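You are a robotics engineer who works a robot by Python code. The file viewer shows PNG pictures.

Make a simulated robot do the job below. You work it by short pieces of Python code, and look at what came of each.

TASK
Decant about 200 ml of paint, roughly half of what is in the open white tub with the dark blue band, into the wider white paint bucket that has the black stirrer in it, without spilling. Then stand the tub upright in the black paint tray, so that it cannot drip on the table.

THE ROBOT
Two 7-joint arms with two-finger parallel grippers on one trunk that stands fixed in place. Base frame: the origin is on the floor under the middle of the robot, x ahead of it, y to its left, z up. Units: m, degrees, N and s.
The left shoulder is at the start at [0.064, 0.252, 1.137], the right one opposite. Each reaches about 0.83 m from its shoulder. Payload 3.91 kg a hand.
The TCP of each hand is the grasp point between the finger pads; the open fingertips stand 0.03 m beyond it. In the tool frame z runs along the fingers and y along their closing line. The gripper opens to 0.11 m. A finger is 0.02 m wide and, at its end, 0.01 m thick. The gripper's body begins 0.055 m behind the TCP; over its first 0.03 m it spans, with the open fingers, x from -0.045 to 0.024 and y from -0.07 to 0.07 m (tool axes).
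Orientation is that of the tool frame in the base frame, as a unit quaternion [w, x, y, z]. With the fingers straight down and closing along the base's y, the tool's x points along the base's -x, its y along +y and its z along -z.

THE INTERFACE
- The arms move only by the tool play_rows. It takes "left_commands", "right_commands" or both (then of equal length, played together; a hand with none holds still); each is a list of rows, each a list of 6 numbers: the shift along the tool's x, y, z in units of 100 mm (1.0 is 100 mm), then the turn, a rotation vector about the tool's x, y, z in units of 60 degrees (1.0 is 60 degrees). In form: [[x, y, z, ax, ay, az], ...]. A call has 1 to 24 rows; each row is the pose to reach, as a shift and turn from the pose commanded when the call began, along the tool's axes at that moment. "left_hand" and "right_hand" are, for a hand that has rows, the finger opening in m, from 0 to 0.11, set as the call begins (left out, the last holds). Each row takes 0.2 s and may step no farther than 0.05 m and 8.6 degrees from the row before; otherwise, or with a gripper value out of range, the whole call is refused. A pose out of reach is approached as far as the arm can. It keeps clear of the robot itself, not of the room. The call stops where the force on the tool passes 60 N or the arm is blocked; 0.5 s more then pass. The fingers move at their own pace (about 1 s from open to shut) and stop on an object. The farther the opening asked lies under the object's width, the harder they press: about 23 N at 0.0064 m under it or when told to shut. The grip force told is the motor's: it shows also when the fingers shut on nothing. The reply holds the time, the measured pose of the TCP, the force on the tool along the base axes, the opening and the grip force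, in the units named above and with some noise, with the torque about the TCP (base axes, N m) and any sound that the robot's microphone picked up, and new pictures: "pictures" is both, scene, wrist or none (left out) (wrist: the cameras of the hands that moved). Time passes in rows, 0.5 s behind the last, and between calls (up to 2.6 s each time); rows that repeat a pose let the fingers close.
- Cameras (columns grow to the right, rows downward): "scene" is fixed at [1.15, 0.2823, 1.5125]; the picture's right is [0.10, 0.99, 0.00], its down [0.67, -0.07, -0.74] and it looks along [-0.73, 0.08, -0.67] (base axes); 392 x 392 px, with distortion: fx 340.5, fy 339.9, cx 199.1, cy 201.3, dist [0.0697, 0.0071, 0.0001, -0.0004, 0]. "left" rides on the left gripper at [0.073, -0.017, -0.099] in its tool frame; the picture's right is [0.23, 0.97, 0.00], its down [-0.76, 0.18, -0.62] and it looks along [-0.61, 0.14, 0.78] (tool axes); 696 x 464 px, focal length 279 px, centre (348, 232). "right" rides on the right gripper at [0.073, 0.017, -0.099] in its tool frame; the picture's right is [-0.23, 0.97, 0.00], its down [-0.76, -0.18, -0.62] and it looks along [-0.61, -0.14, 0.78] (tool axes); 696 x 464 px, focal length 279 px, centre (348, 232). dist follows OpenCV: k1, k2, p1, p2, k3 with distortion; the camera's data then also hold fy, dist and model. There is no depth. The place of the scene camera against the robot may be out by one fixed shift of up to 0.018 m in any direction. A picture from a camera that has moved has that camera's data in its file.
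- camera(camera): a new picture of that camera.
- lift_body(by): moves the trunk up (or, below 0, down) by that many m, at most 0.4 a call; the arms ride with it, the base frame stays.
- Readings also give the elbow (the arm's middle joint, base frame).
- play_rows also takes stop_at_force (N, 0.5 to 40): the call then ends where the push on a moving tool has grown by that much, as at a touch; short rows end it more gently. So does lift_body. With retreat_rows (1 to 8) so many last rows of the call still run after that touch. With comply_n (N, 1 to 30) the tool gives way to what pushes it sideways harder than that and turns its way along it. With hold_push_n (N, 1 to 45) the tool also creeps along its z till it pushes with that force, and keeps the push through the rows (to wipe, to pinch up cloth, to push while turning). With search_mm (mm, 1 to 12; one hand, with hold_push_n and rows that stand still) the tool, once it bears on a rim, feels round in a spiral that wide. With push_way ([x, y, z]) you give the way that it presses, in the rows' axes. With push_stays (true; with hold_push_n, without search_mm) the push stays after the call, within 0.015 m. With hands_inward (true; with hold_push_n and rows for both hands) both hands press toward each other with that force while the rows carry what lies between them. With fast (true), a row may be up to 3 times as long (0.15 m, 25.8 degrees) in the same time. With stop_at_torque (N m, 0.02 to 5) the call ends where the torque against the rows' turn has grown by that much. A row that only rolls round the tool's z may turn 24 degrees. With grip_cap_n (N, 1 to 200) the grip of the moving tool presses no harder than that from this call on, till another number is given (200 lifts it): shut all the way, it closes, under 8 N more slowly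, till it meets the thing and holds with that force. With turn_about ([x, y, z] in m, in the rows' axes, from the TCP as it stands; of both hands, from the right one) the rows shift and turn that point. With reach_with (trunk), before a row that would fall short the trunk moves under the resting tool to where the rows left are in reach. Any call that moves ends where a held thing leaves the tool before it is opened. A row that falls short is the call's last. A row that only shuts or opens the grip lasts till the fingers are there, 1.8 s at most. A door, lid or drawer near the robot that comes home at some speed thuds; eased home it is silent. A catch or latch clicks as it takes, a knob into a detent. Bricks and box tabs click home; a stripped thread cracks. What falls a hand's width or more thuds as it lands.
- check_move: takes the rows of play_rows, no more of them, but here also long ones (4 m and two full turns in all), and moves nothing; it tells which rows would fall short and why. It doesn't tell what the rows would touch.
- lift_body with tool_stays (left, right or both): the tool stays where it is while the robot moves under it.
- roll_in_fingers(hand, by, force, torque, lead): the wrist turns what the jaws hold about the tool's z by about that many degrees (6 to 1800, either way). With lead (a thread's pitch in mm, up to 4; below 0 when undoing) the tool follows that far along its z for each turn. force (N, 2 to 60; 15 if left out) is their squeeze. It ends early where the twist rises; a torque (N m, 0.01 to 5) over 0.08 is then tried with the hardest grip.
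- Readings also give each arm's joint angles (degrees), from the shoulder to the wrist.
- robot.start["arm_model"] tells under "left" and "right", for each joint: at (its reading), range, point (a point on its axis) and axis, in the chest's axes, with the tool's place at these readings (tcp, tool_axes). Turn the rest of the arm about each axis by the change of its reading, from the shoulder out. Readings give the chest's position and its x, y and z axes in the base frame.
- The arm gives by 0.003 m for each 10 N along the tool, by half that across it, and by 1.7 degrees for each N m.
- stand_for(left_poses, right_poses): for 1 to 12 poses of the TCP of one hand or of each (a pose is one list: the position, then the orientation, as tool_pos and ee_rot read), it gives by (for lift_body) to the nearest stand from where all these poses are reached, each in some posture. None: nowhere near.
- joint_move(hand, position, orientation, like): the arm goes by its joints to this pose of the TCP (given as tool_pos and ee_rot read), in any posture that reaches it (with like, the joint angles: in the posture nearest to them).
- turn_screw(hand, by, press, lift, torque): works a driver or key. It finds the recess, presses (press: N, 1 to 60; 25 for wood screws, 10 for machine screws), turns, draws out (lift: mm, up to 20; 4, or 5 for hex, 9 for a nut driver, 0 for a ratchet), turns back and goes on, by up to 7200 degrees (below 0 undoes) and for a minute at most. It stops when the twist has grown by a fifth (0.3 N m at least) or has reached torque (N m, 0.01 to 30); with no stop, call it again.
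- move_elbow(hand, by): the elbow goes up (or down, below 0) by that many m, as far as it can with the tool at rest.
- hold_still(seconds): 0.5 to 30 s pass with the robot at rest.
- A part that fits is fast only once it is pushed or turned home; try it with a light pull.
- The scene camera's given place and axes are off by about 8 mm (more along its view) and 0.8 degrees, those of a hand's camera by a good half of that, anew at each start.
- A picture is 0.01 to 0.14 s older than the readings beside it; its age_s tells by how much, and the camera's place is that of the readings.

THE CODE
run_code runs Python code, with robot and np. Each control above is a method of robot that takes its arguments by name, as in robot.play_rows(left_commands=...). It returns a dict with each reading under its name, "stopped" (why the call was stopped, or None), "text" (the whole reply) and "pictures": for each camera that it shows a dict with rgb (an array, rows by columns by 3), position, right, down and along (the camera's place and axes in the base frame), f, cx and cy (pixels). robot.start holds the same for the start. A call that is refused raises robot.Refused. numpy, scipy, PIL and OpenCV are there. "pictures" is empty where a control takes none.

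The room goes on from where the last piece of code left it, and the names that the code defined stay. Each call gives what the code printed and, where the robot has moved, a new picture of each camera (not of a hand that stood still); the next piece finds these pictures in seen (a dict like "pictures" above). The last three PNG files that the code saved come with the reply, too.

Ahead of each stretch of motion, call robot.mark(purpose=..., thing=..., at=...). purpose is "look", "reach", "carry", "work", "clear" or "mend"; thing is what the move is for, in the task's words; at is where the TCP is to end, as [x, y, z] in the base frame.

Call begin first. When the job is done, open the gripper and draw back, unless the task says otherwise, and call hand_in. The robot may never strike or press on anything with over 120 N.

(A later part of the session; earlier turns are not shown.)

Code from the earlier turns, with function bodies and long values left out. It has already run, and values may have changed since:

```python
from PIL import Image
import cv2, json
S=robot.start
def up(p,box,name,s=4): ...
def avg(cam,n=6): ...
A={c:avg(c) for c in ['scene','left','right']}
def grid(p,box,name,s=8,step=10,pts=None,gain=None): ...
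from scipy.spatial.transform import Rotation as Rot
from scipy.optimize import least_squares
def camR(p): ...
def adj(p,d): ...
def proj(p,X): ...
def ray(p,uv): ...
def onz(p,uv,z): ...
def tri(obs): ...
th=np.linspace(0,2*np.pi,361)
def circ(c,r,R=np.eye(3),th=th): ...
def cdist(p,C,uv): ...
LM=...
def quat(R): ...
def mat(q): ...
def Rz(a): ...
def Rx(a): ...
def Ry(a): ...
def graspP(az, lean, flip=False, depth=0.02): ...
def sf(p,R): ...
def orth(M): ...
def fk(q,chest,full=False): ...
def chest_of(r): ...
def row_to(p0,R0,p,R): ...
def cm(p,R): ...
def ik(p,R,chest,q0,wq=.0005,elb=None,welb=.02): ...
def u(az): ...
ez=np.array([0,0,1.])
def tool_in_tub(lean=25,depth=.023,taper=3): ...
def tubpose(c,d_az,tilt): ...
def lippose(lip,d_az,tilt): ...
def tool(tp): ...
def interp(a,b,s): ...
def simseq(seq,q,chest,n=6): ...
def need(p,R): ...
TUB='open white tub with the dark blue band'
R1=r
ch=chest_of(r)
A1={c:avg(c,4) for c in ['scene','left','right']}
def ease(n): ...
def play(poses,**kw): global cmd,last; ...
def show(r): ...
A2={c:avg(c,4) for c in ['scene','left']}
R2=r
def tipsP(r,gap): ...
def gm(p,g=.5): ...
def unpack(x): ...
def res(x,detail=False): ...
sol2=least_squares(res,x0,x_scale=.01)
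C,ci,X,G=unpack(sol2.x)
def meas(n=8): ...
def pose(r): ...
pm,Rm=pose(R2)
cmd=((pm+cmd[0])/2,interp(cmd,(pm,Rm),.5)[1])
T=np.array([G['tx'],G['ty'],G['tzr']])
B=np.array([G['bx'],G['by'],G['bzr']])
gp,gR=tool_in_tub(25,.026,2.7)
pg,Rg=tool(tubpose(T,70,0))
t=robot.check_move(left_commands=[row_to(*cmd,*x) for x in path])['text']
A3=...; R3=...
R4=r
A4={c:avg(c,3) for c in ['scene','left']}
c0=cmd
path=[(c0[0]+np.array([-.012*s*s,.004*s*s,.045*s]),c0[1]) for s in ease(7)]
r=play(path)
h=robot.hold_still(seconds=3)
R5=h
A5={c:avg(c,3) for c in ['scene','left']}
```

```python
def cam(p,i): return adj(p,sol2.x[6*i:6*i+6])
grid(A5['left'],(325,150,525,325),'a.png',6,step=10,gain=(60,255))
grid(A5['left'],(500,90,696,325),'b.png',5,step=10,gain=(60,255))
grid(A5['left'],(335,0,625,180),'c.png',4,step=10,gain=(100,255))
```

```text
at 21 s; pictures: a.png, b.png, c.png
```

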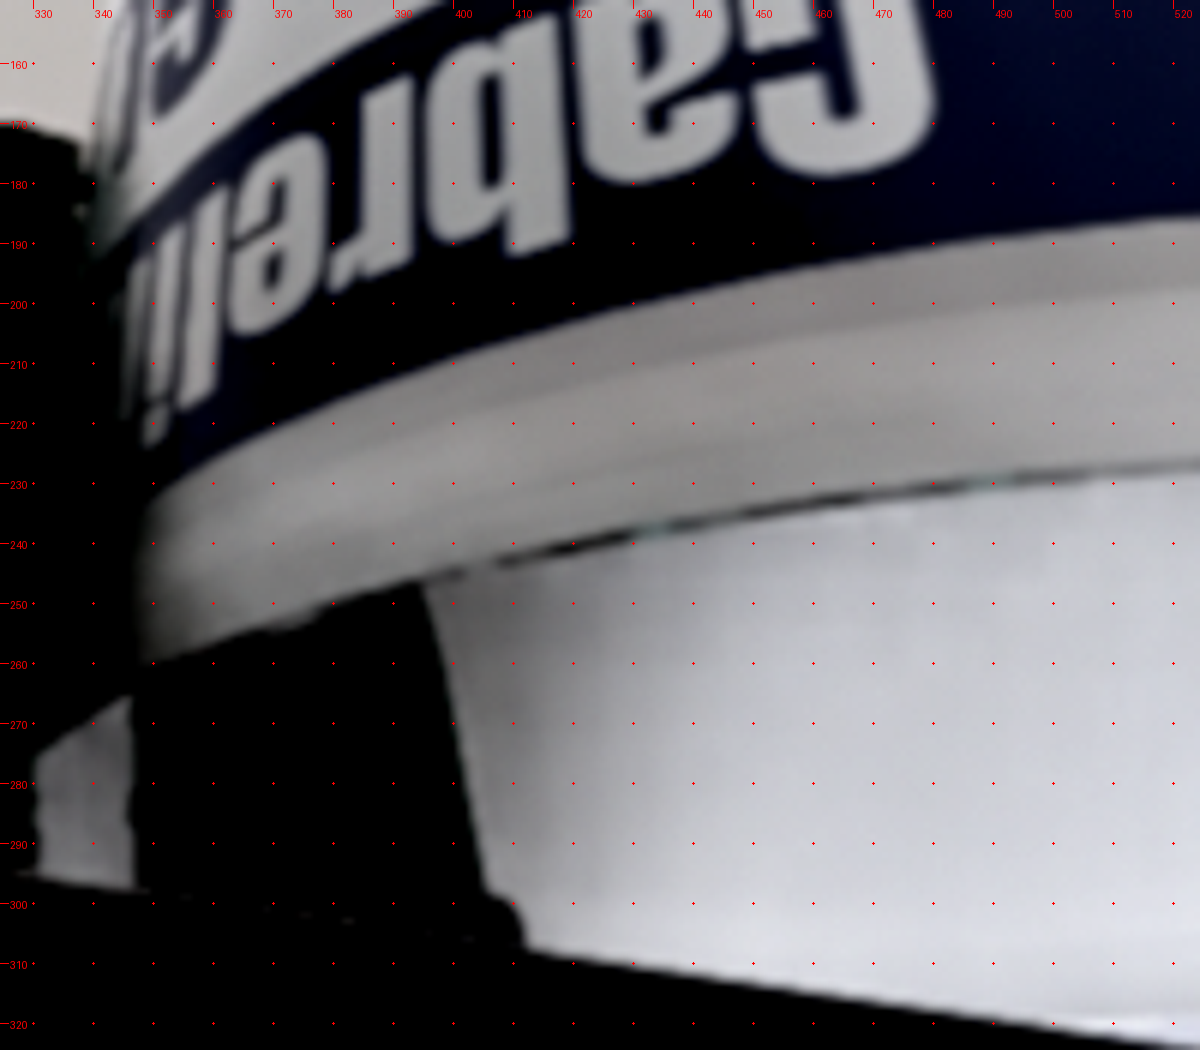

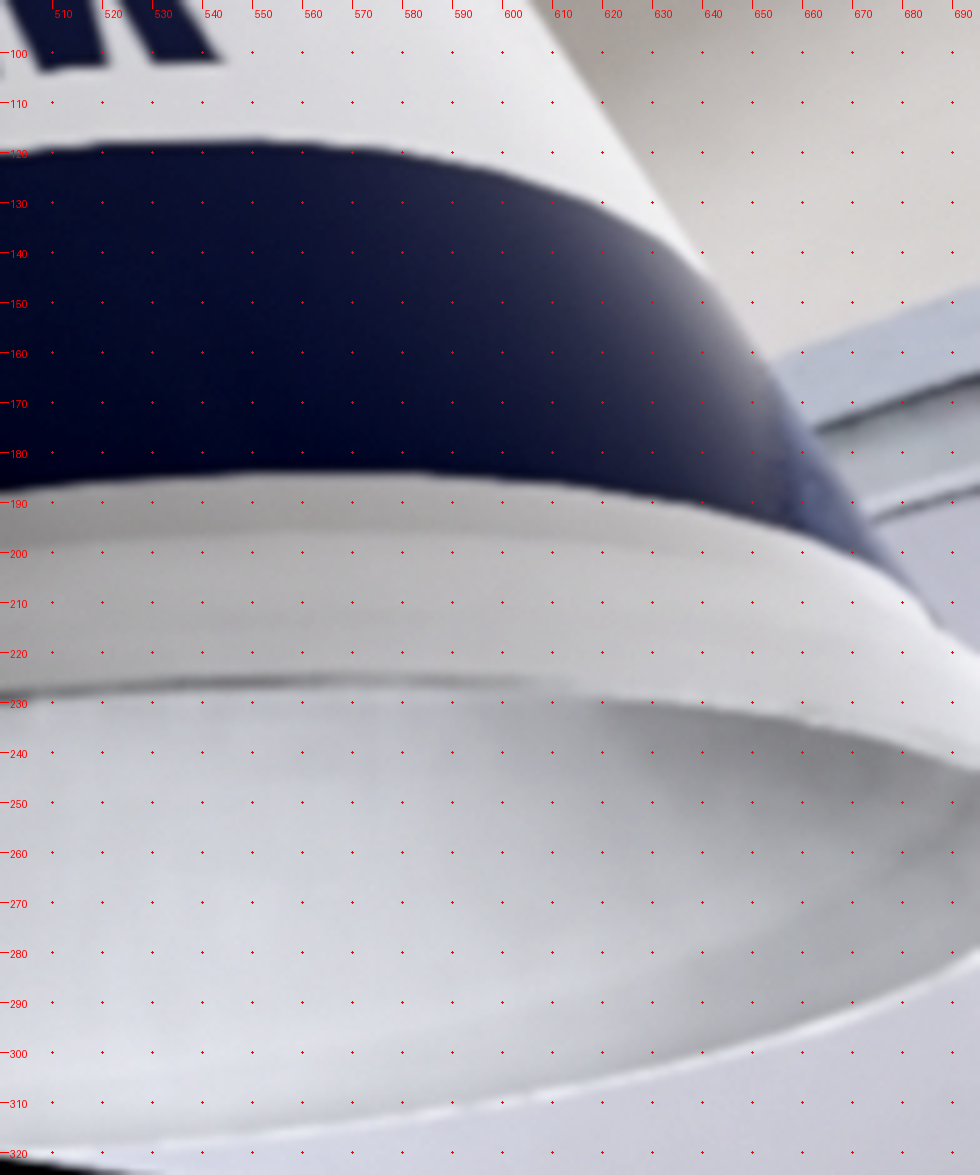

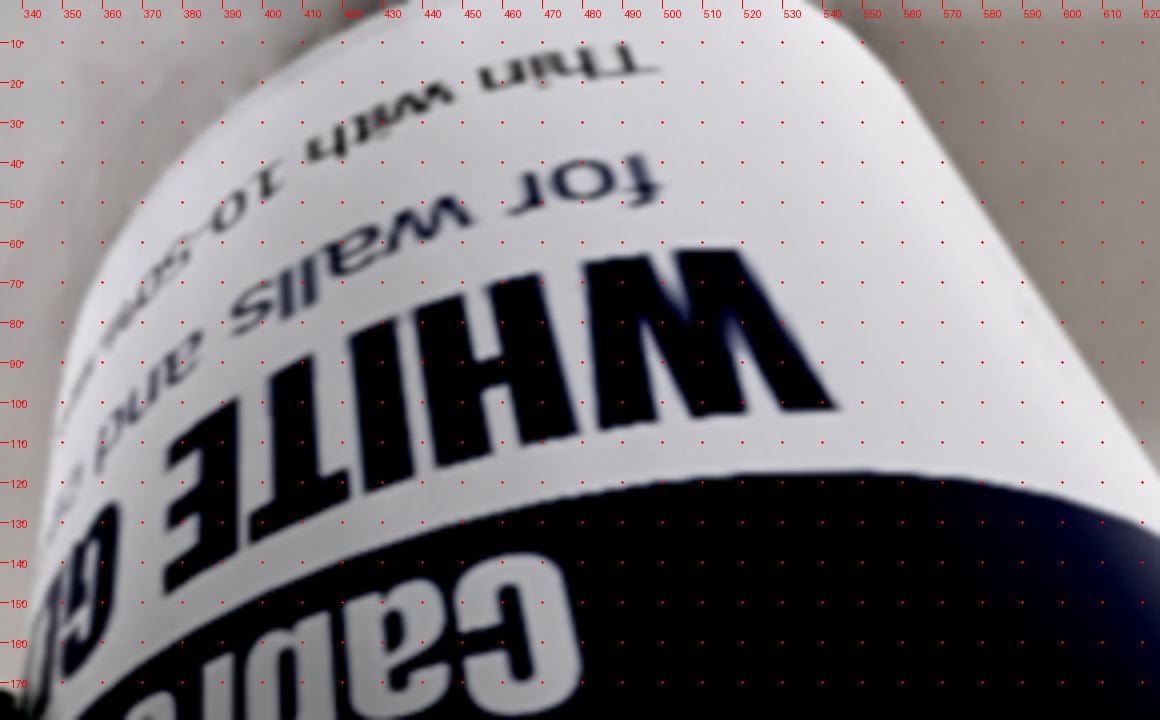

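```python
O5={'trim':dict(left=[(350,260),(365,255),(380,250),(395,246),(420,240.3),(450,235),(480,231),(510,228),(540,226.3),(570,225.7),(600,226.7),(630,229.3),(660,233.7),(685,240),(690,283),(670,292),(640,301.5),(610,308),(580,313),(550,316.5),(520,319)],
   scene=[(290,268.3),(300,271),(310,277),(318,287),(322,299),(320,310),(314,318),(305,321.5),(295,321.5),(283,318.5),(272,312),(263,303),(257,290)]),
 'bandtop':dict(left=[(355,229),(370,220.5),(390,212),(410,205.5),(430,200.2),(460,193.5),(490,189),(520,186),(550,184.2),(580,184),(610,186),(640,191),(660,196.7),(675,203)]),
 'bandbot':dict(left=[(350,182.5),(360,174),(370,167),(385,157),(400,148.5),(420,139),(445,130.5),(470,124.5),(500,120),(530,118),(560,118),(590,122),(615,129.5),(632,138)]),
 'tbase':dict(left=[(355,77),(362,61),(374,44),(390,27),(410,12),(430,2),(540,2),(550,10)],scene=[(254.5,322),(258,331),(265,339),(275,344.5),(285,346.7),(295,345),(302,340)])}
H=G['tzr']-G['zt']
shape={k:(ci[k][0][2]-G['tzr'],ci[k][1]) for k in('trim','bandtop','bandbot','tbase')};print(shape,H)
C5={'left':cam(A5['left'],2),'scene':cam(A5['scene'],0)}
p5,Rr5=pose(R5)
Rn=Rr5@gR.T;cn=p5-Rn@gp
def tubfit(x): return cn+x[:3],Rn@Rot.from_rotvec([x[3],x[4],0]).as_matrix()
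def rf(x,det=False):
    c,R=tubfit(x);r=[]
    for i,(k,o) in enumerate(O5.items()):
        z,rad=shape[k];z+=x[5+2*i]*(k!='trim');rad+=x[6+2*i]
        for v,uv in o.items():
            e=cdist(C5[v],circ(c+R@[0,0,z],rad,R),uv);r+=list(e)
            if det: print(k,v,e.mean().round(2),e.std().round(2))
    return np.r_[r,x[5:]/.0005]
s5=least_squares(rf,np.zeros(13),x_scale=.01);rf(s5.x,True);print(s5.x.round(4),np.degrees(s5.x[3:5]))
c5,Rt5=tubfit(s5.x);print('centre',c5,'axis',Rt5[:,2],'tilt',np.degrees(np.arccos(Rt5[2,2])))
gp=Rt5.T@(p5-c5);gR=Rt5.T@Rr5;print(gp,gR.round(3))
# volume kept vs tilt
zz=np.linspace(-H+.002,0,400);ri=.0578+(.0634-.0578)*(zz+H)/H
def vol(tilt,head=0):
    t=np.radians(tilt); # wet where -x sin t + z cos t < -r0 sin t + head
    x0=(zz*np.cos(t)+.0638*np.sin(t)-head)/np.sin(t);a=np.clip(x0/ri,-1,1)
    return np.trapezoid(ri**2*(np.arccos(a)-a*np.sqrt(1-a*a)),zz)*1e6
print('V0',np.trapezoid(np.pi*ri**2*(zz<G['tzl']-G['tzr']),zz)*1e6)
for t in range(44,72,2): print(t,round(vol(t)),round(vol(t,.002)),round(vol(t,.005)))
```

```text
{'trim': (np.float64(0.0), np.float64(0.06455471477261253)), 'bandtop': (np.float64(-0.01165953047959778), np.float64(0.06400271887263556)), 'bandbot': (np.float64(-0.0346963077207636), np.float64(0.06291209120044433)), 'tbase': (np.float64(-0.11348123954953526), np.float64(0.05908749884422284))} 0.11548123954953526
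trim left -0.11 0.52
trim scene 0.07 0.85
bandtop left 0.03 0.35
bandbot left 0.04 0.67
tbase left -0.12 0.46
tbase scene -0.18 0.32
[-0.0007 -0.0017  0.0015 -0.0005  0.0045  0.     -0.0001  0.0004  0.0004
 -0.      0.0002 -0.0004  0.0004] [-0.02781434  0.25556874]
centre [0.77218828 0.49375927 0.90118923] axis [2.86903471e-04 1.12544146e-02 9.99936626e-01] tilt 0.6450535799195517
[-5.94788569e-02 -8.54073164e-05 -2.77264660e-02] [[ 0.022  0.999  0.047]
 [ 0.907 -0.    -0.422]
 [-0.422  0.052 -0.905]]
V0 431.8562266440965
44 586 618 666
46 540 572 620
48 495 526 573
50 452 482 528
52 411 440 485
54 372 400 444
56 335 362 404
58 300 326 366
60 266 291 331
62 235 259 297
64 206 229 265
66 178 200 235
68 152 173 206
70 128 148 179
at 21 s; pictures: none, as the robot has not moved
```

```python
from scipy.interpolate import CubicSpline,PchipInterpolator
tip=X[list(LM).index('stir')];sd_=tip-C['scene']['position'];sd_/=np.linalg.norm(sd_)
side=np.cross(sd_,ez);side/=np.linalg.norm(side)
STIR=np.array([tip+sd_*s+side*w for s in np.linspace(0,.3,40) for w in(-.013,0,.013)])
BUCK=np.vstack([circ(B-[0,0,d],.099-d*.07,th=th[::3]) for d in (0,.02,.04,.07,.1)])
JUG=np.vstack([circ([.215,.895,z],.065,th=th[::10]) for z in (.8,.86,.93)])
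TUBP=np.vstack([circ([0,0,z],.0655+z*.05,th=th[::6]) for z in np.linspace(0,-H,7)]+[circ([0,0,-H],rr,th=th[::12]) for rr in(.02,.04)])
HAND=np.array([[x,y,z] for x in(-.045,.024) for y in np.linspace(-.07,.07,5) for z in(-.055,-.085,-.12)]+[[x,y,z] for x in(.05,.1) for y in(-.045,.01) for z in(-.075,-.125)])
from scipy.spatial import cKDTree
trees={'stir':cKDTree(STIR),'buck':cKDTree(BUCK),'jug':cKDTree(JUG)}
def audit(tps,q,chest,every=1):
    for i,tp in enumerate(tps):
        p,R=tool(tp);q,e,a,el=ik(p,R,chest,q)
        if i%every and i!=len(tps)-1: continue
        _,_,pts,_=fk(q,chest,True)
        arm=np.vstack([np.linspace(pts[1],pts[3],8),np.linspace(pts[3],pts[5],8)])
        tb=tp[0]+TUBP@tp[1].T;hd=p+HAND@R.T
        print(i,p.round(3),'tilt',round(np.degrees(np.arccos(tp[1][2,2])),1),q.round(0),'e%.3f'%e,'elb',el.round(2),'reach %.3f'%np.linalg.norm(pts[5]-pts[1]),
          'tub',[round(t.query(tb)[0].min(),3) for t in trees.values()],'hand %.2f'%min(t.query(hd)[0].min() for t in trees.values()),'arm %.2f'%min(t.query(arm)[0].min() for t in trees.values()))
    return q
def tub_of(c): 
    R=c[1]@gR.T; return c[0]-R@gp,R
def steps(poses):
    a=[cmd]+poses
    print('max step',max(np.linalg.norm(x[0]-y[0]) for x,y in zip(a,a[1:])).round(4),max(np.degrees(Rot.from_matrix(x[1].T@y[1]).magnitude()) for x,y in zip(a,a[1:])).round(1))
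def spl(W,ss,knots=None):
    W=np.array(W,float)
    if knots is None:
        d=np.linalg.norm(np.diff(W,axis=0)*[1,1,1,.003,.003],axis=1);knots=np.r_[0,np.cumsum(d)]/d.sum()
    f=PchipInterpolator(knots,W);return [tubpose(v[:3],v[3],v[4]) for v in f(ss)]
def wl(lip,d,t): return [*lippose(lip,d,t)[0],d,t]
tc=tub_of(cmd);print(tc[0],tc[1].round(3))
D=185
LIP=B+np.array([-.008,.014,0])
W=[[*tc[0],70,0],[.70,.585,.955,100,0],[.585,.715,.99,145,12],wl(LIP+[.035,.003,.112],176,29),wl(LIP+[0,0,.1],D,42)]
tps=spl(W,ease(24));qn=np.array(R5['left_joint angles'])
q=audit(tps,qn,ch,2)
def lipz(t): return .018+H*np.cos(np.radians(t))-.0055*np.sin(np.radians(t))
pour=[lippose(LIP+[0,0,lipz(t)],D,t) for t in range(44,70,3)]
audit(pour,q,ch)
poses=[tool(t) for t in tps];steps(poses)
print(robot.check_move(left_commands=[row_to(*cmd,*x) for x in poses[1::2]+[tool(t) for t in pour]])['text'])
sc=cam(A5['scene'],0);tp=pour[4]
grid(A5['scene'],(250,70,392,245),'a.png',6,step=0,pts=[((255,0,0),proj(sc,tp[0]+TUBP@tp[1].T)),((0,0,255),proj(sc,tool(tp)[0]+HAND@tool(tp)[1].T)),((0,200,0),proj(sc,np.linspace(LIP+[0,0,.08],LIP+[-.02,0,-.1],30))),((255,255,0),proj(sc,BUCK[:120]))])
```

```text
[0.77407981 0.49373212 0.90339547] [[ 0.342 -0.94   0.001]
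 [ 0.94   0.342  0.004]
 [-0.004 -0.     1.   ]]
0 [0.751 0.443 0.879] tilt 0.0 [-26. 144.  49.  43. 129. -64. -21.] e0.000 elb [0.37 0.43 1.04] reach 0.618 tub [np.float64(0.228), np.float64(0.28), np.float64(0.552)] hand 0.17 arm 0.20
2 [0.743 0.458 0.891] tilt 0.0 [-23. 143.  46.  45. 127. -64. -15.] e0.000 elb [0.36 0.44 1.05] reach 0.614 tub [np.float64(0.207), np.float64(0.26), np.float64(0.53)] hand 0.16 arm 0.20
4 [0.732 0.482 0.906] tilt 0.0 [-20. 141.  43.  47. 125. -64.  -7.] e0.000 elb [0.34 0.44 1.07] reach 0.611 tub [np.float64(0.177), np.float64(0.231), np.float64(0.5)] hand 0.15 arm 0.20
6 [0.716 0.514 0.922] tilt 0.0 [-16. 140.  39.  48. 123. -65.   2.] e0.000 elb [0.33 0.45 1.08] reach 0.610 tub [np.float64(0.143), np.float64(0.195), np.float64(0.461)] hand 0.14 arm 0.20
8 [0.698 0.555 0.936] tilt 0.6 [-14. 139.  36.  46. 121. -67.  11.] e0.000 elb [0.32 0.46 1.08] reach 0.613 tub [np.float64(0.106), np.float64(0.152), np.float64(0.415)] hand 0.12 arm 0.20
10 [0.679 0.606 0.95 ] tilt 3.8 [-14. 138.  34.  38. 122. -71.  17.] e0.000 elb [0.32 0.46 1.08] reach 0.625 tub [np.float64(0.075), np.float64(0.111), np.float64(0.364)] hand 0.10 arm 0.19
12 [0.656 0.656 0.965] tilt 8.7 [-15. 137.  34.  29. 123. -74.  24.] e0.000 elb [0.32 0.47 1.07] reach 0.635 tub [np.float64(0.058), np.float64(0.075), np.float64(0.315)] hand 0.09 arm 0.18
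14 [0.626 0.688 0.982] tilt 13.9 [-10. 134.  30.  32. 121. -73.  37.] e0.000 elb [0.3  0.48 1.08] reach 0.632 tub [np.float64(0.045), np.float64(0.045), np.float64(0.271)] hand 0.09 arm 0.20
16 [0.588 0.712 1.003] tilt 19.9 [  2. 129.  24.  42. 115. -71.  53.] e0.000 elb [0.25 0.5  1.1 ] reach 0.619 tub [np.float64(0.037), np.float64(0.019), np.float64(0.231)] hand 0.10 arm 0.22
18 [0.55  0.731 1.019] tilt 26.6 [ 15. 124.  18.  53. 108. -69.  68.] e0.000 elb [0.2  0.52 1.11] reach 0.599 tub [np.float64(0.037), np.float64(0.014), np.float64(0.197)] hand 0.10 arm 0.24
20 [0.521 0.742 1.028] tilt 33.5 [ 28. 119.  11.  63. 100. -67.  80.] e0.000 elb [0.16 0.54 1.1 ] reach 0.578 tub [np.float64(0.041), np.float64(0.018), np.float64(0.172)] hand 0.11 arm 0.25
22 [0.499 0.749 1.035] tilt 39.9 [ 41. 115.   5.  70.  93. -65.  88.] e0.000 elb [0.13 0.55 1.09] reach 0.559 tub [np.float64(0.047), np.float64(0.022), np.float64(0.156)] hand 0.11 arm 0.26
23 [0.492 0.751 1.037] tilt 42.0 [ 45. 114.   3.  72.  90. -65.  90.] e0.000 elb [0.12 0.56 1.08] reach 0.552 tub [np.float64(0.049), np.float64(0.024), np.float64(0.152)] hand 0.12 arm 0.26
0 [0.49  0.751 1.038] tilt 44.0 [ 48. 113.   1.  74.  89. -64.  92.] e0.000 elb [0.11 0.56 1.07] reach 0.547 tub [np.float64(0.049), np.float64(0.023), np.float64(0.151)] hand 0.12 arm 0.26
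1 [0.486 0.75  1.039] tilt 47.0 [ 54. 111.  -2.  77.  86. -63.  94.] e0.000 elb [0.1  0.56 1.06] reach 0.539 tub [np.float64(0.05), np.float64(0.022), np.float64(0.149)] hand 0.12 arm 0.26
2 [0.483 0.75  1.04 ] tilt 50.0 [ 61. 110.  -7.  80.  84. -61.  95.] e0.000 elb [0.09 0.57 1.05] reach 0.531 tub [np.float64(0.051), np.float64(0.021), np.float64(0.147)] hand 0.12 arm 0.25
3 [0.478 0.75  1.04 ] tilt 53.0 [ 67. 109. -13.  82.  82. -59.  97.] e0.000 elb [0.08 0.57 1.05] reach 0.522 tub [np.float64(0.051), np.float64(0.02), np.float64(0.145)] hand 0.12 arm 0.25
4 [0.474 0.749 1.04 ] tilt 56.0 [ 73. 110. -19.  85.  82. -55. 100.] e0.000 elb [0.07 0.57 1.04] reach 0.514 tub [np.float64(0.051), np.float64(0.019), np.float64(0.144)] hand 0.12 arm 0.25
5 [0.469 0.749 1.04 ] tilt 59.0 [ 78. 111. -25.  87.  81. -51. 102.] e0.000 elb [0.05 0.57 1.04] reach 0.506 tub [np.float64(0.052), np.float64(0.018), np.float64(0.142)] hand 0.12 arm 0.24
6 [0.464 0.748 1.039] tilt 62.0 [ 82. 113. -31.  89.  81. -47. 105.] e0.000 elb [0.04 0.57 1.04] reach 0.497 tub [np.float64(0.052), np.float64(0.018), np.float64(0.14)] hand 0.12 arm 0.24
7 [0.459 0.748 1.037] tilt 65.0 [ 85. 114. -35.  92.  80. -43. 107.] e0.000 elb [0.03 0.56 1.04] reach 0.489 tub [np.float64(0.052), np.float64(0.018), np.float64(0.138)] hand 0.12 arm 0.24
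8 [0.454 0.747 1.036] tilt 68.0 [ 88. 116. -40.  94.  78. -38. 111.] e0.000 elb [0.02 0.56 1.04] reach 0.481 tub [np.float64(0.052), np.float64(0.018), np.float64(0.136)] hand 0.12 arm 0.23
max step 0.0291 7.5
every row is in reach
at 21 s; pictures: scene, a.png
```

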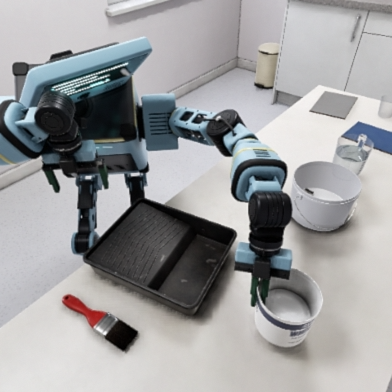

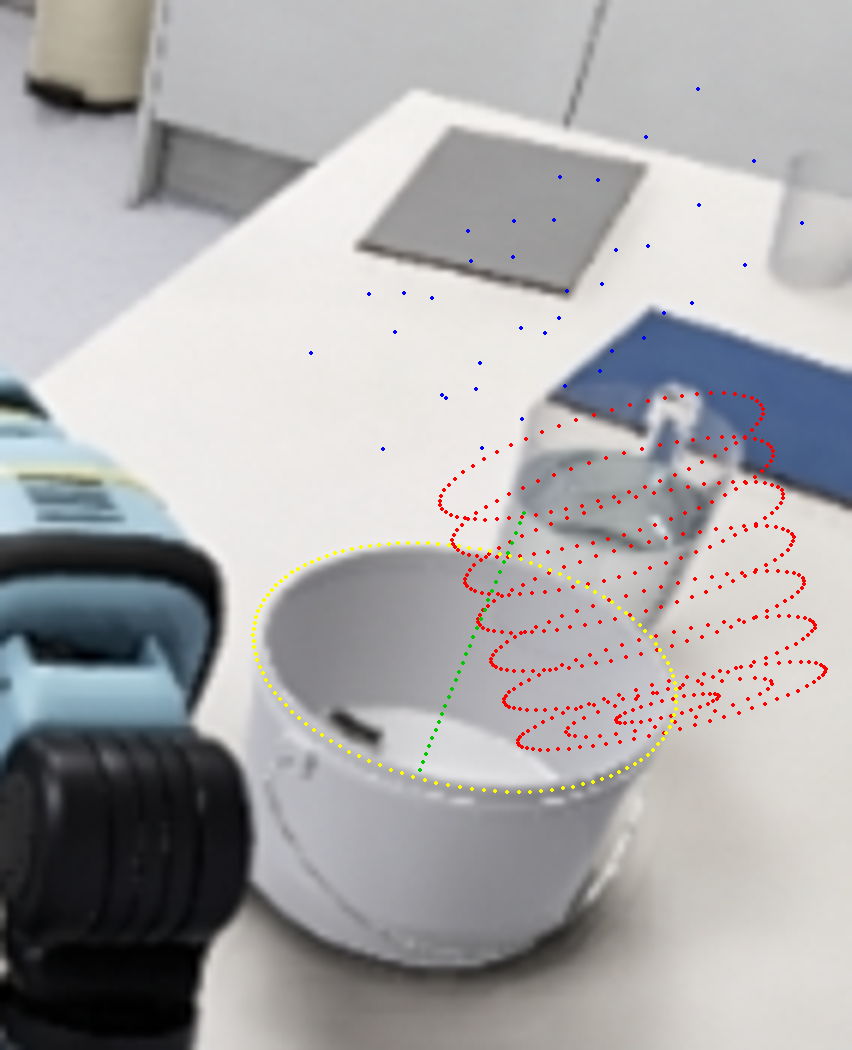

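```python
W=[[*tc[0],70,0],[.695,.585,.96,100,1],[.578,.712,1.003,145,18],wl(LIP+[.028,.003,.12],174,31),wl(LIP+[0,0,.104],D,42)]
tps=spl(W,ease(24))
q=audit(tps,qn,ch,3)
poses=[tool(t) for t in tps];steps(poses)
t=robot.check_move(left_commands=[row_to(*cmd,*x) for x in poses])['text'];print(t)
mins=[min(trees[k].query(tp[0]+TUBP@tp[1].T)[0].min() for tp in tps) for k in trees];print(mins)
if 'short' not in t and min(mins)>.02:
    robot.mark(purpose='carry',thing=TUB,at=[float(v) for v in poses[-1][0].round(3)])
    r=play(poses);show(r)
    h=robot.hold_still(seconds=4);show(h);R6=h
    A6={c:avg(c,3) for c in ['scene','left']}
    tp=tub_of(pose(h))
    grid(A6['scene'],(250,60,392,245),'a.png',6,step=0,pts=[((255,0,0),proj(sc,circ(tp[0],.0646,tp[1])[::6])),((255,0,0),proj(sc,circ(tp[0]-tp[1][:,2]*H,.059,tp[1])[::6])),((255,255,0),proj(sc,circ(B,.096)[::6]))])
```

```text
0 [0.751 0.443 0.88 ] tilt 0.0 [-26. 144.  49.  43. 129. -64. -21.] e0.000 elb [0.36 0.43 1.04] reach 0.618 tub [np.float64(0.227), np.float64(0.28), np.float64(0.552)] hand 0.17 arm 0.20
3 [0.736 0.468 0.899] tilt 0.2 [-21. 142.  45.  47. 126. -64. -12.] e0.000 elb [0.35 0.44 1.06] reach 0.611 tub [np.float64(0.192), np.float64(0.246), np.float64(0.516)] hand 0.15 arm 0.20
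6 [0.713 0.511 0.926] tilt 0.7 [-15. 139.  40.  49. 123. -66.   2.] e0.000 elb [0.33 0.45 1.08] reach 0.608 tub [np.float64(0.142), np.float64(0.195), np.float64(0.46)] hand 0.14 arm 0.20
9 [0.686 0.573 0.952] tilt 4.0 [-12. 138.  36.  44. 122. -69.  14.] e0.000 elb [0.32 0.46 1.09] reach 0.615 tub [np.float64(0.088), np.float64(0.134), np.float64(0.391)] hand 0.11 arm 0.20
12 [0.654 0.646 0.98 ] tilt 13.2 [-12. 135.  35.  33. 124. -73.  24.] e0.000 elb [0.31 0.47 1.08] reach 0.631 tub [np.float64(0.055), np.float64(0.083), np.float64(0.319)] hand 0.10 arm 0.20
15 [0.605 0.693 1.008] tilt 21.4 [  1. 129.  28.  42. 119. -71.  45.] e0.000 elb [0.26 0.5  1.1 ] reach 0.620 tub [np.float64(0.036), np.float64(0.042), np.float64(0.254)] hand 0.10 arm 0.22
18 [0.545 0.724 1.031] tilt 28.5 [ 19. 122.  18.  56. 107. -69.  66.] e0.000 elb [0.19 0.53 1.1 ] reach 0.593 tub [np.float64(0.034), np.float64(0.023), np.float64(0.198)] hand 0.11 arm 0.25
21 [0.506 0.744 1.039] tilt 37.3 [ 36. 116.   9.  67.  96. -67.  83.] e0.000 elb [0.14 0.55 1.09] reach 0.567 tub [np.float64(0.043), np.float64(0.028), np.float64(0.165)] hand 0.12 arm 0.26
23 [0.492 0.751 1.041] tilt 42.0 [ 44. 114.   4.  72.  90. -65.  90.] e0.000 elb [0.12 0.56 1.08] reach 0.554 tub [np.float64(0.05), np.float64(0.028), np.float64(0.153)] hand 0.12 arm 0.27
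max step 0.0286 7.7
every row is in reach
[np.float64(0.03145441195257332), np.float64(0.020791426227164168), np.float64(0.15297919088487488)]
t: 26.7 | left_tool_pos: [0.4923, 0.7539, 1.0396] | left_ee_rot: [-0.375, 0.727, -0.571, 0.071] | left_contact_force: [-0.6, 1.0, -5.5] | left_torque: [0.0, -0.09, -0.04] | left_finger_gap: 0.0076 | left_gripper_force: 22.5 | left_joint angles: [43.7, 112.7, 6.3, 71.0, 89.3, -66.5, 89.0] | left_elbow: [0.1222, 0.5562, 1.0717] | left joints allow a turn about the tool's z of: [260.0, -80.0] | trunk travel left (down, up): [-0.2, 0.314] | chest position: [0.0852, 0.0002, 0.9539]
t: 30.8 | left_tool_pos: [0.4923, 0.7539, 1.0394] | left_ee_rot: [-0.374, 0.727, -0.571, 0.072] | left_contact_force: [0.8, 0.2, -6.4] | left_mean force: [0.02, 0.13, -6.08] | left_torque: [0.03, -0.09, 0.0] | left_finger_gap: 0.0076 | left_gripper_force: 22.8 | left_joint angles: [43.8, 112.6, 6.3, 71.1, 89.3, -66.5, 89.0] | left_elbow: [0.1174, 0.5565, 1.0713] | trunk travel left (down, up): [-0.2, 0.314] | chest position: [0.0852, 0.0002, 0.9539]
at 31 s; pictures: scene, left, a.png
```

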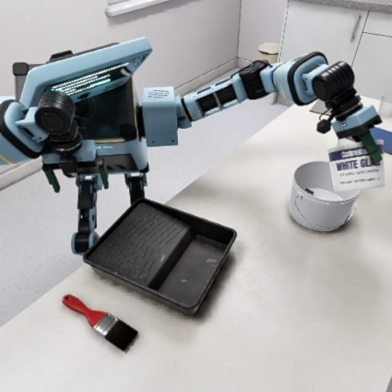

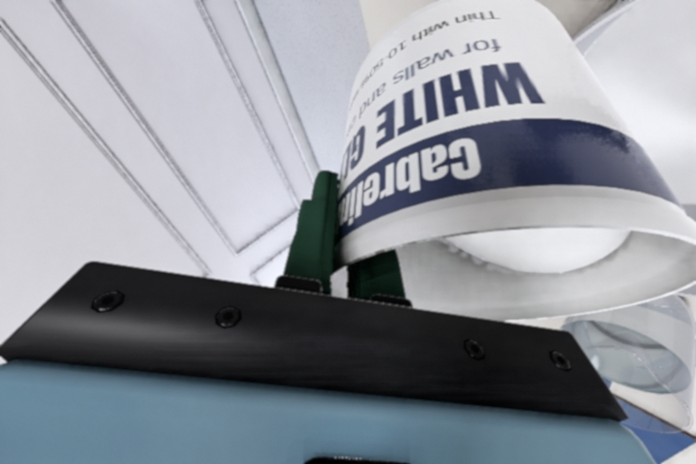

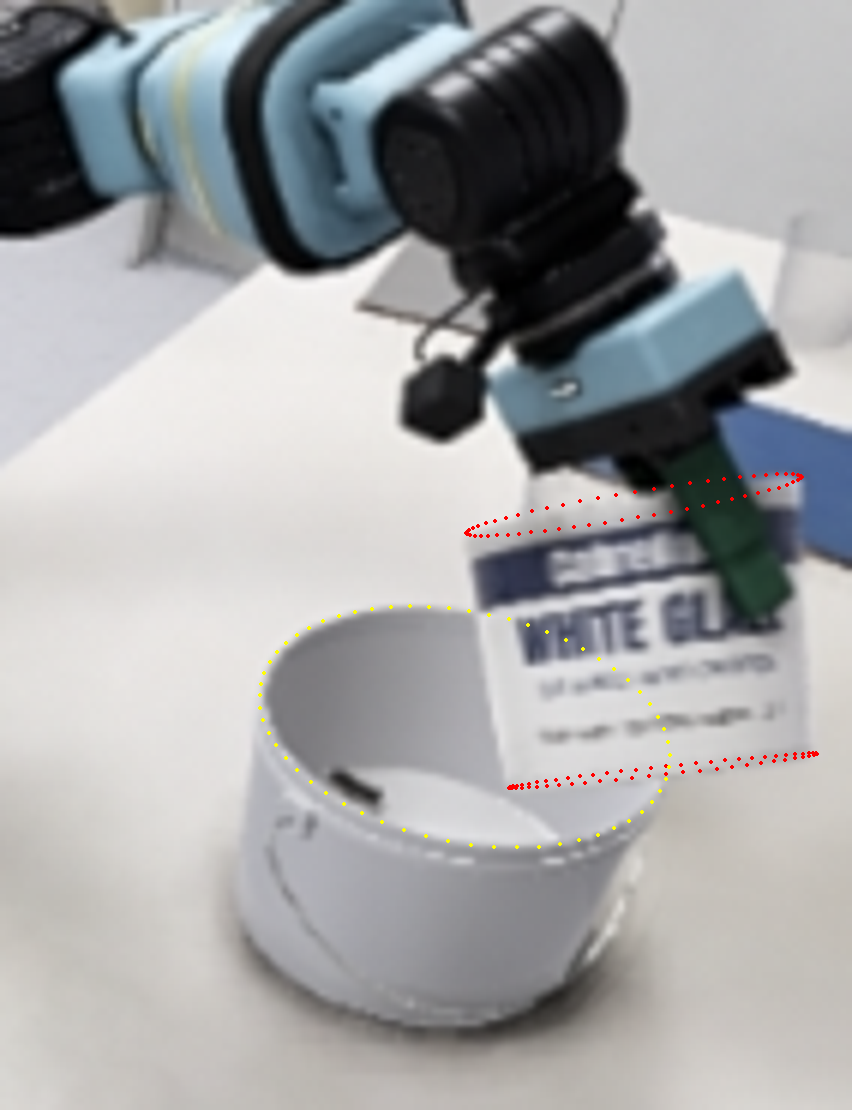

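```python
def liqline(tp,V):
    c,R=tp;up_=R.T@ez;t=np.degrees(np.arccos(up_[2]))
    from scipy.optimize import brentq
    hd=brentq(lambda h:vol(t,h)-V,-.1,.05)
    lev=-.0638*np.sin(np.radians(t))+hd
    a=th[::2];k=(.0634-.0578)/H;cs=np.cos(a)*up_[0]+np.sin(a)*up_[1]
    z=(lev-.0634*cs)/(k*cs+up_[2]);rr=.0634+k*z
    P=np.c_[rr*np.cos(a),rr*np.sin(a),z];P=P[(z<0.0)&(z>-H)]
    return c+P@R.T,t,hd
def gauge(Ai,h,Vs,name='a.png'):
    tp=tub_of(pose(h));lc=cam(Ai['left'],2);pts=[((0,0,0),proj(lc,circ(tp[0],.0646,tp[1])[::4]))]
    for V_,col in zip(Vs,[(255,0,0),(0,170,0),(0,0,255),(255,0,255)]):
        L,t,hd=liqline(tp,V_);pts.append((col,proj(lc,L)));print(V_,'tilt %.1f head %.4f'%(t,hd))
    lipP=tp[0]+tp[1]@[.0646,0,0];print('lip',lipP.round(3),(lipP-B).round(3))
    grid(Ai['left'],(400,200,696,330),name,5,step=0,pts=pts,gain=(110,255))
gauge(A6,R6,[380,410,440])
grid(A6['left'],(400,200,696,330),'b.png',5,step=10,gain=(110,255))
```

```text
380 tilt 41.7 head -0.0175
410 tilt 41.7 head -0.0153
440 tilt 41.7 head -0.0132
lip [0.382 0.744 0.978] [-0.008  0.017  0.103]
at 31 s; pictures: a.png, b.png
```

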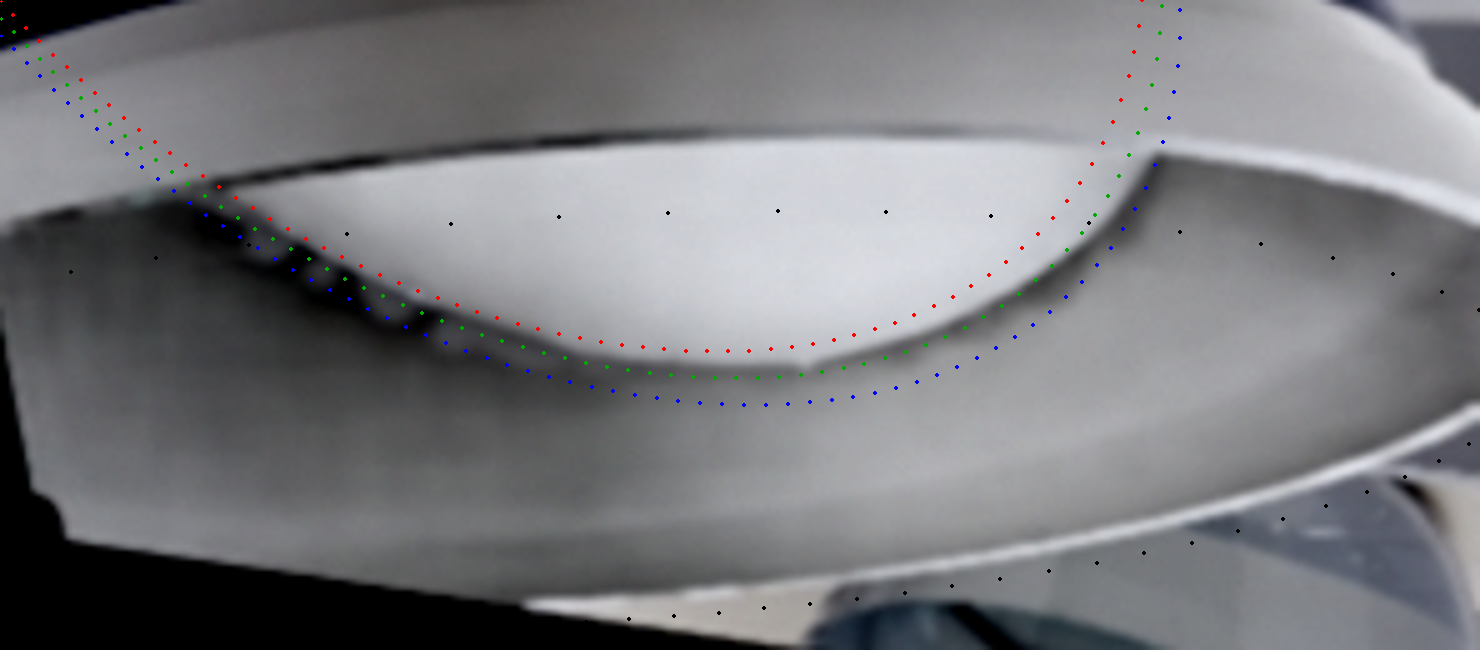

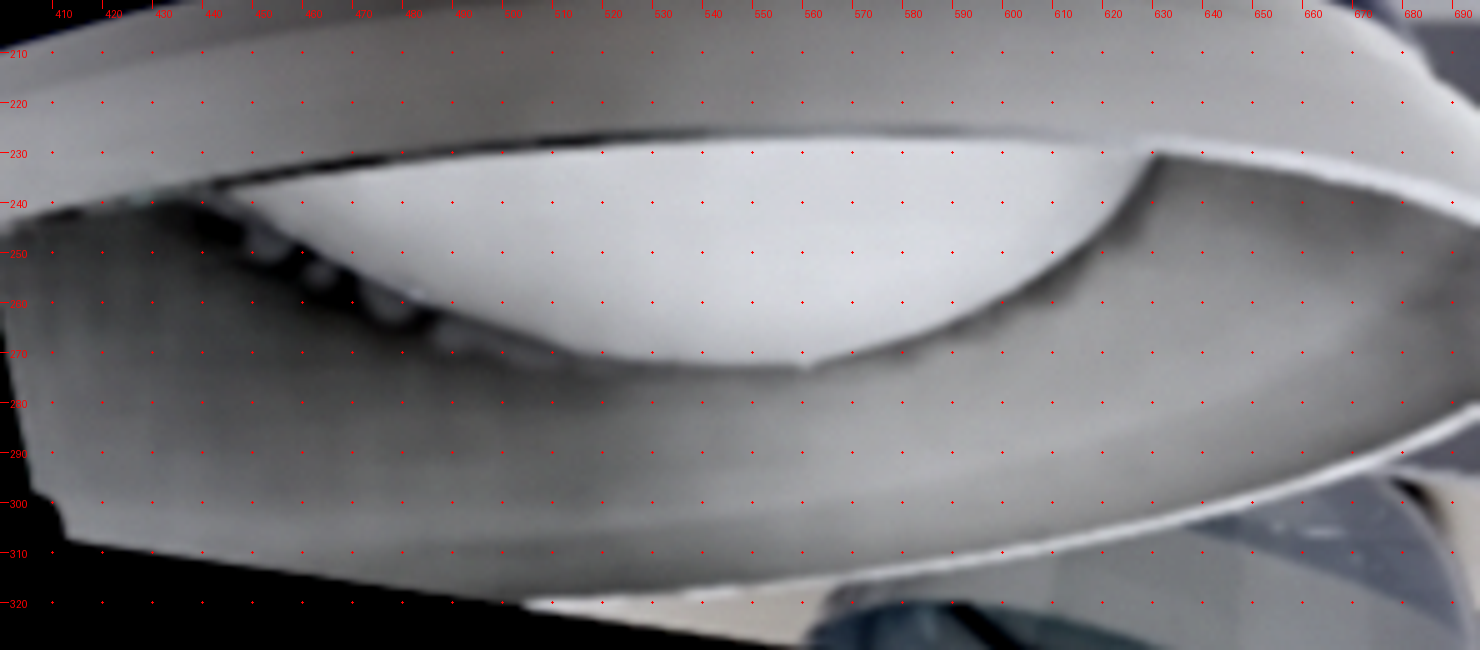

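```python
for nm,Ai,h in [('0',A,S),('1',A1,R1),('2',A2,R2),('3',A3,R3),('4',A4,R4),('5',A5,R5),('6',A6,R6)]:
    p,R=pose(h);c=Ai['left'];print(nm,(R.T@(c['position']-p)).round(4),(camR(c)@R).round(3).tolist())
print(np.abs(A5['left']['rgb'][120:240,400:600].astype(float)-A6['left']['rgb'][120:240,400:600]).mean())
e=lambda p:cv2.Canny(p['rgb'],60,120)
Image.fromarray(np.dstack([e(A5['left']),e(A6['left']),e(A6['left'])])).resize((1392,928)).save('a.png')
```

```text
0 [ 0.0732 -0.0148 -0.0993] [[0.227, 0.974, 0.002], [-0.762, 0.179, -0.622], [-0.606, 0.14, 0.783]]
1 [ 0.0738 -0.0162 -0.0978] [[0.227, 0.974, -0.001], [-0.763, 0.177, -0.622], [-0.605, 0.141, 0.783]]
2 [ 0.0712 -0.016  -0.0971] [[0.226, 0.974, 0.002], [-0.763, 0.178, -0.621], [-0.605, 0.139, 0.784]]
3 [ 0.0743 -0.0159 -0.0977] [[0.224, 0.974, 0.003], [-0.762, 0.177, -0.623], [-0.608, 0.137, 0.782]]
4 [ 0.0728 -0.0172 -0.098 ] [[0.228, 0.974, -0.002], [-0.761, 0.177, -0.624], [-0.608, 0.144, 0.781]]
5 [ 0.071  -0.016  -0.0988] [[0.225, 0.974, -0.0], [-0.763, 0.176, -0.622], [-0.606, 0.14, 0.783]]
6 [ 0.0747 -0.016  -0.0972] [[0.225, 0.974, 0.0], [-0.761, 0.176, -0.625], [-0.609, 0.14, 0.781]]
15.355236111111111
at 31 s; pictures: a.png
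```

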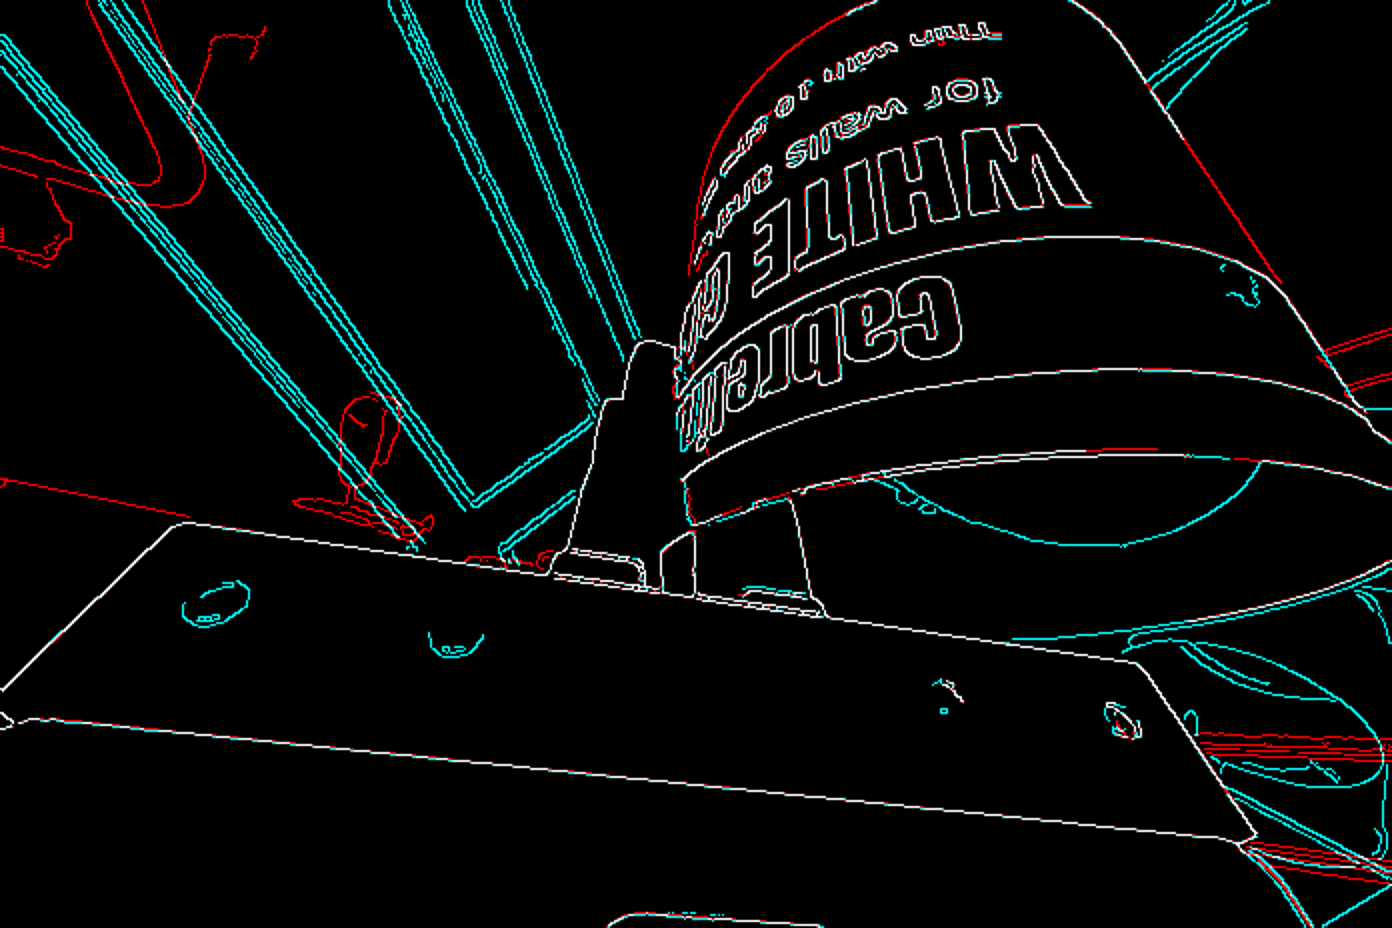

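```python
Rc=camR(C5['left']);tubcam=(Rc@(c5-C5['left']['position']),Rc@Rt5)
def tub_from_cam(p):
    lc=cam(p,2);Rc=camR(lc);return (lc['position']+Rc.T@tubcam[0],Rc.T@tubcam[1]),lc
def gauge(Ai,Vs,name='a.png',box=(400,200,696,330)):
    tp,lc=tub_from_cam(Ai['left']);pts=[((0,0,0),proj(lc,circ(tp[0],.0646,tp[1])[::4]))]
    for V_,col in zip(Vs,[(255,0,0),(0,170,0),(0,0,255),(255,0,255)]):
        L,t,hd=liqline(tp,V_);pts.append((col,proj(lc,L)));print(V_,'tilt %.1f head %.4f'%(t,hd))
    lipP=tp[0]+tp[1]@[.0646,0,0];print('lip',lipP.round(3),(lipP-B).round(3))
    grid(Ai['left'],box,name,5,step=0,pts=pts,gain=(110,255))
def fitV(Ai,uv,V0):
    tp,lc=tub_from_cam(Ai['left'])
    s=least_squares(lambda v:cdist(lc,liqline(tp,v[0])[0][np.argsort(np.unwrap(np.arctan2(*((liqline(tp,v[0])[0]-tp[0])@tp[1])[:,[1,0]].T),period=1e9))],uv),[V0],diff_step=.01)
    return s.x.round(1),s.fun.round(1)
gauge(A6,[400,430,460])
print(fitV(A6,[(450,241),(465,250),(483,259),(500,265),(520,271),(540,272.3),(561,272.5),(580,267),(600,259),(617,248),(628,234)],420))
```

```text
400 tilt 41.7 head -0.0161
430 tilt 41.7 head -0.0139
460 tilt 41.7 head -0.0118
lip [0.383 0.742 0.976] [-0.006  0.015  0.101]
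code5:36: RuntimeWarning: invalid value encountered in divide
  t=np.clip(((uv[:,None]-a)*ab).sum(2)/L,0,1); n=a+t[...,None]*ab; dd=np.linalg.norm(uv[:,None]-n,axis=2)
Traceback (most recent call last):
  File "code29", line 16, in <module>
    print(fitV(A6,[(450,241),(465,250),(483,259),(500,265),(520,271),(540,272.3),(561,272.5),(580,267),(600,259),(617,248),(628,234)],420))
          ~~~~^^^^^^^^^^^^^^^^^^^^^^^^^^^^^^^^^^^^^^^^^^^^^^^^^^^^^^^^^^^^^^^^^^^^^^^^^^^^^^^^^^^^^^^^^^^^^^^^^^^^^^^^^^^^^^^^^^^^^^^^^^^^
  File "code29", line 13, in fitV
    s=least_squares(lambda v:cdist(lc,liqline(tp,v[0])[0][np.argsort(np.unwrap(np.arctan2(*((liqline(tp,v[0])[0]-tp[0])@tp[1])[:,[1,0]].T),period=1e9))],uv),[V0],diff_step=.01)
ValueError: Residuals are not finite in the initial point.
at 31 s; pictures: a.png
```

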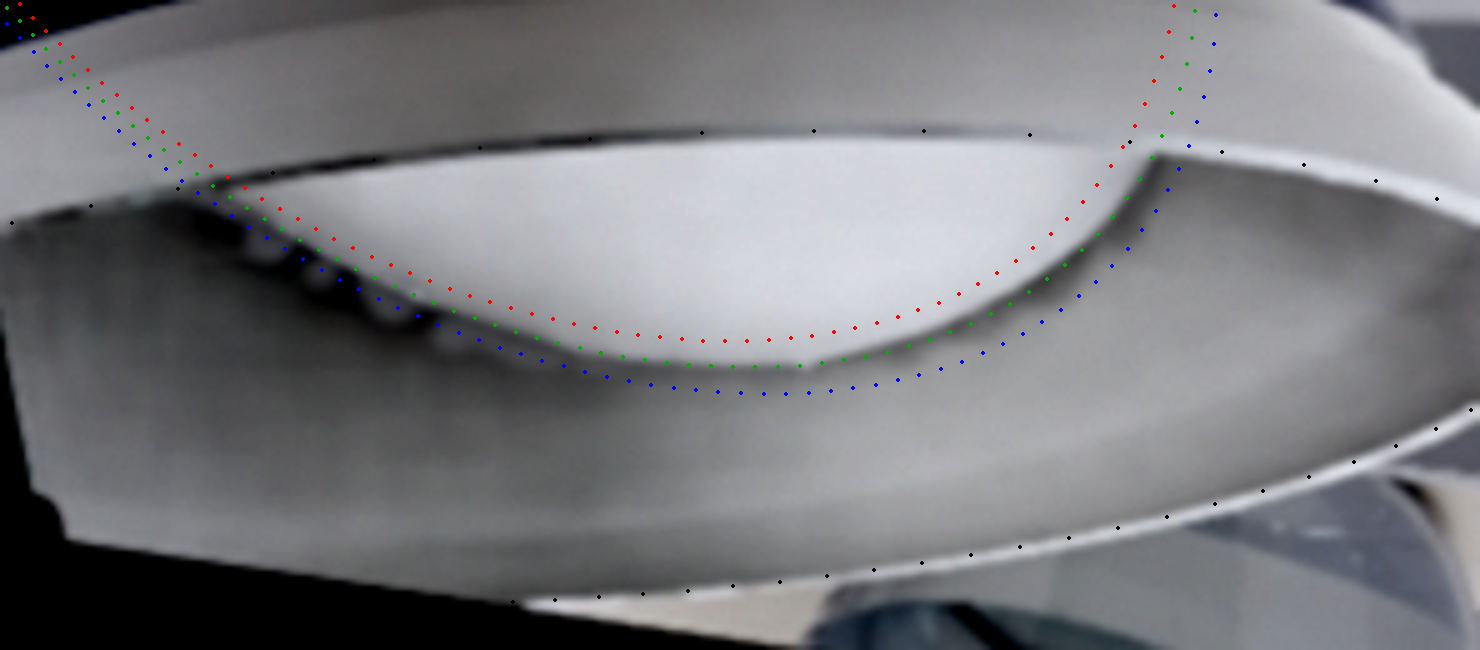

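```python
LIP2=B+np.array([-.019,.013,0])
tt=PchipInterpolator([0,1,6,20,24],[42,42.7,50,61,62.7])(np.arange(1,25))
def pourpose(t):
    s=np.clip((t-42)/9,0,1);s=s*s*(3-2*s)
    return lippose(LIP+(LIP2-LIP)*s+[0,0,lipz(t)+(.104-lipz(42))*(1-s)+.001*s],D,t)
tps=[pourpose(t) for t in tt];poses=[tool(t) for t in tps];steps(poses)
print([round(min(trees[k].query(tp[0]+TUBP@tp[1].T)[0].min() for tp in tps),3) for k in trees])
t=robot.check_move(left_commands=[row_to(*cmd,*x) for x in poses])['text'];print(t)
if 'short' not in t:
    robot.mark(purpose='work',thing='paint from the tub into the white paint bucket',at=[float(v) for v in poses[-1][0].round(3)])
    r=play(poses,pictures='both');show(r);Pa=r['pictures']
    h=robot.hold_still(seconds=2);show(h);R7=h
    A7={c:avg(c,1) for c in ['scene','left']}
    gauge(A7,[200,225,250,275])
    a=np.hstack([Pa['scene']['rgb'][90:250,270:392],A7['scene']['rgb'][90:250,270:392]]);up(a,(0,0,244,160),'b.png',6)
    gauge(Pa,[200,225,250,275],'c.png')
```

```text
max step 0.0052 1.7
[np.float64(0.049), np.float64(0.021), np.float64(0.131)]
every row is in reach
t: 35.9 | left_tool_pos: [0.4509, 0.7478, 1.0384] | left_ee_rot: [-0.484, 0.697, -0.495, 0.189] | left_contact_force: [0.3, -0.2, -4.8] | left_torque: [0.01, 0.02, 0.01] | left_finger_gap: 0.0076 | left_gripper_force: 23.0 | left_joint angles: [91.5, 111.4, -35.6, 91.3, 78.8, -50.1, 103.1] | left_elbow: [0.0347, 0.5706, 1.0235] | left joints allow a turn about the tool's z of: [270.0, -70.0] | trunk travel left (down, up): [-0.2, 0.314] | chest position: [0.0852, 0.0001, 0.9539]
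t: 38.0 | left_tool_pos: [0.4509, 0.7478, 1.0385] | left_ee_rot: [-0.484, 0.697, -0.495, 0.189] | left_contact_force: [0.1, -0.8, -4.4] | left_mean force: [-0.06, -0.04, -4.39] | left_torque: [0.05, 0.03, 0.0] | left_finger_gap: 0.0076 | left_gripper_force: 22.9 | left_joint angles: [91.5, 111.4, -35.6, 91.2, 78.7, -50.1, 103.1] | left_elbow: [0.0347, 0.5706, 1.0235] | trunk travel left (down, up): [-0.2, 0.314] | chest position: [0.0851, -0.0, 0.9539]
200 tilt 62.4 head -0.0026
225 tilt 62.4 head -0.0003
250 tilt 62.4 head 0.0018
275 tilt 62.4 head 0.0038
lip [0.373 0.739 0.941] [-0.017  0.012  0.067]
200 tilt 62.4 head -0.0026
225 tilt 62.4 head -0.0003
250 tilt 62.4 head 0.0018
275 tilt 62.4 head 0.0038
lip [0.373 0.739 0.941] [-0.017  0.012  0.066]
at 38 s; pictures: scene, left, a.png, b.png, c.png
```

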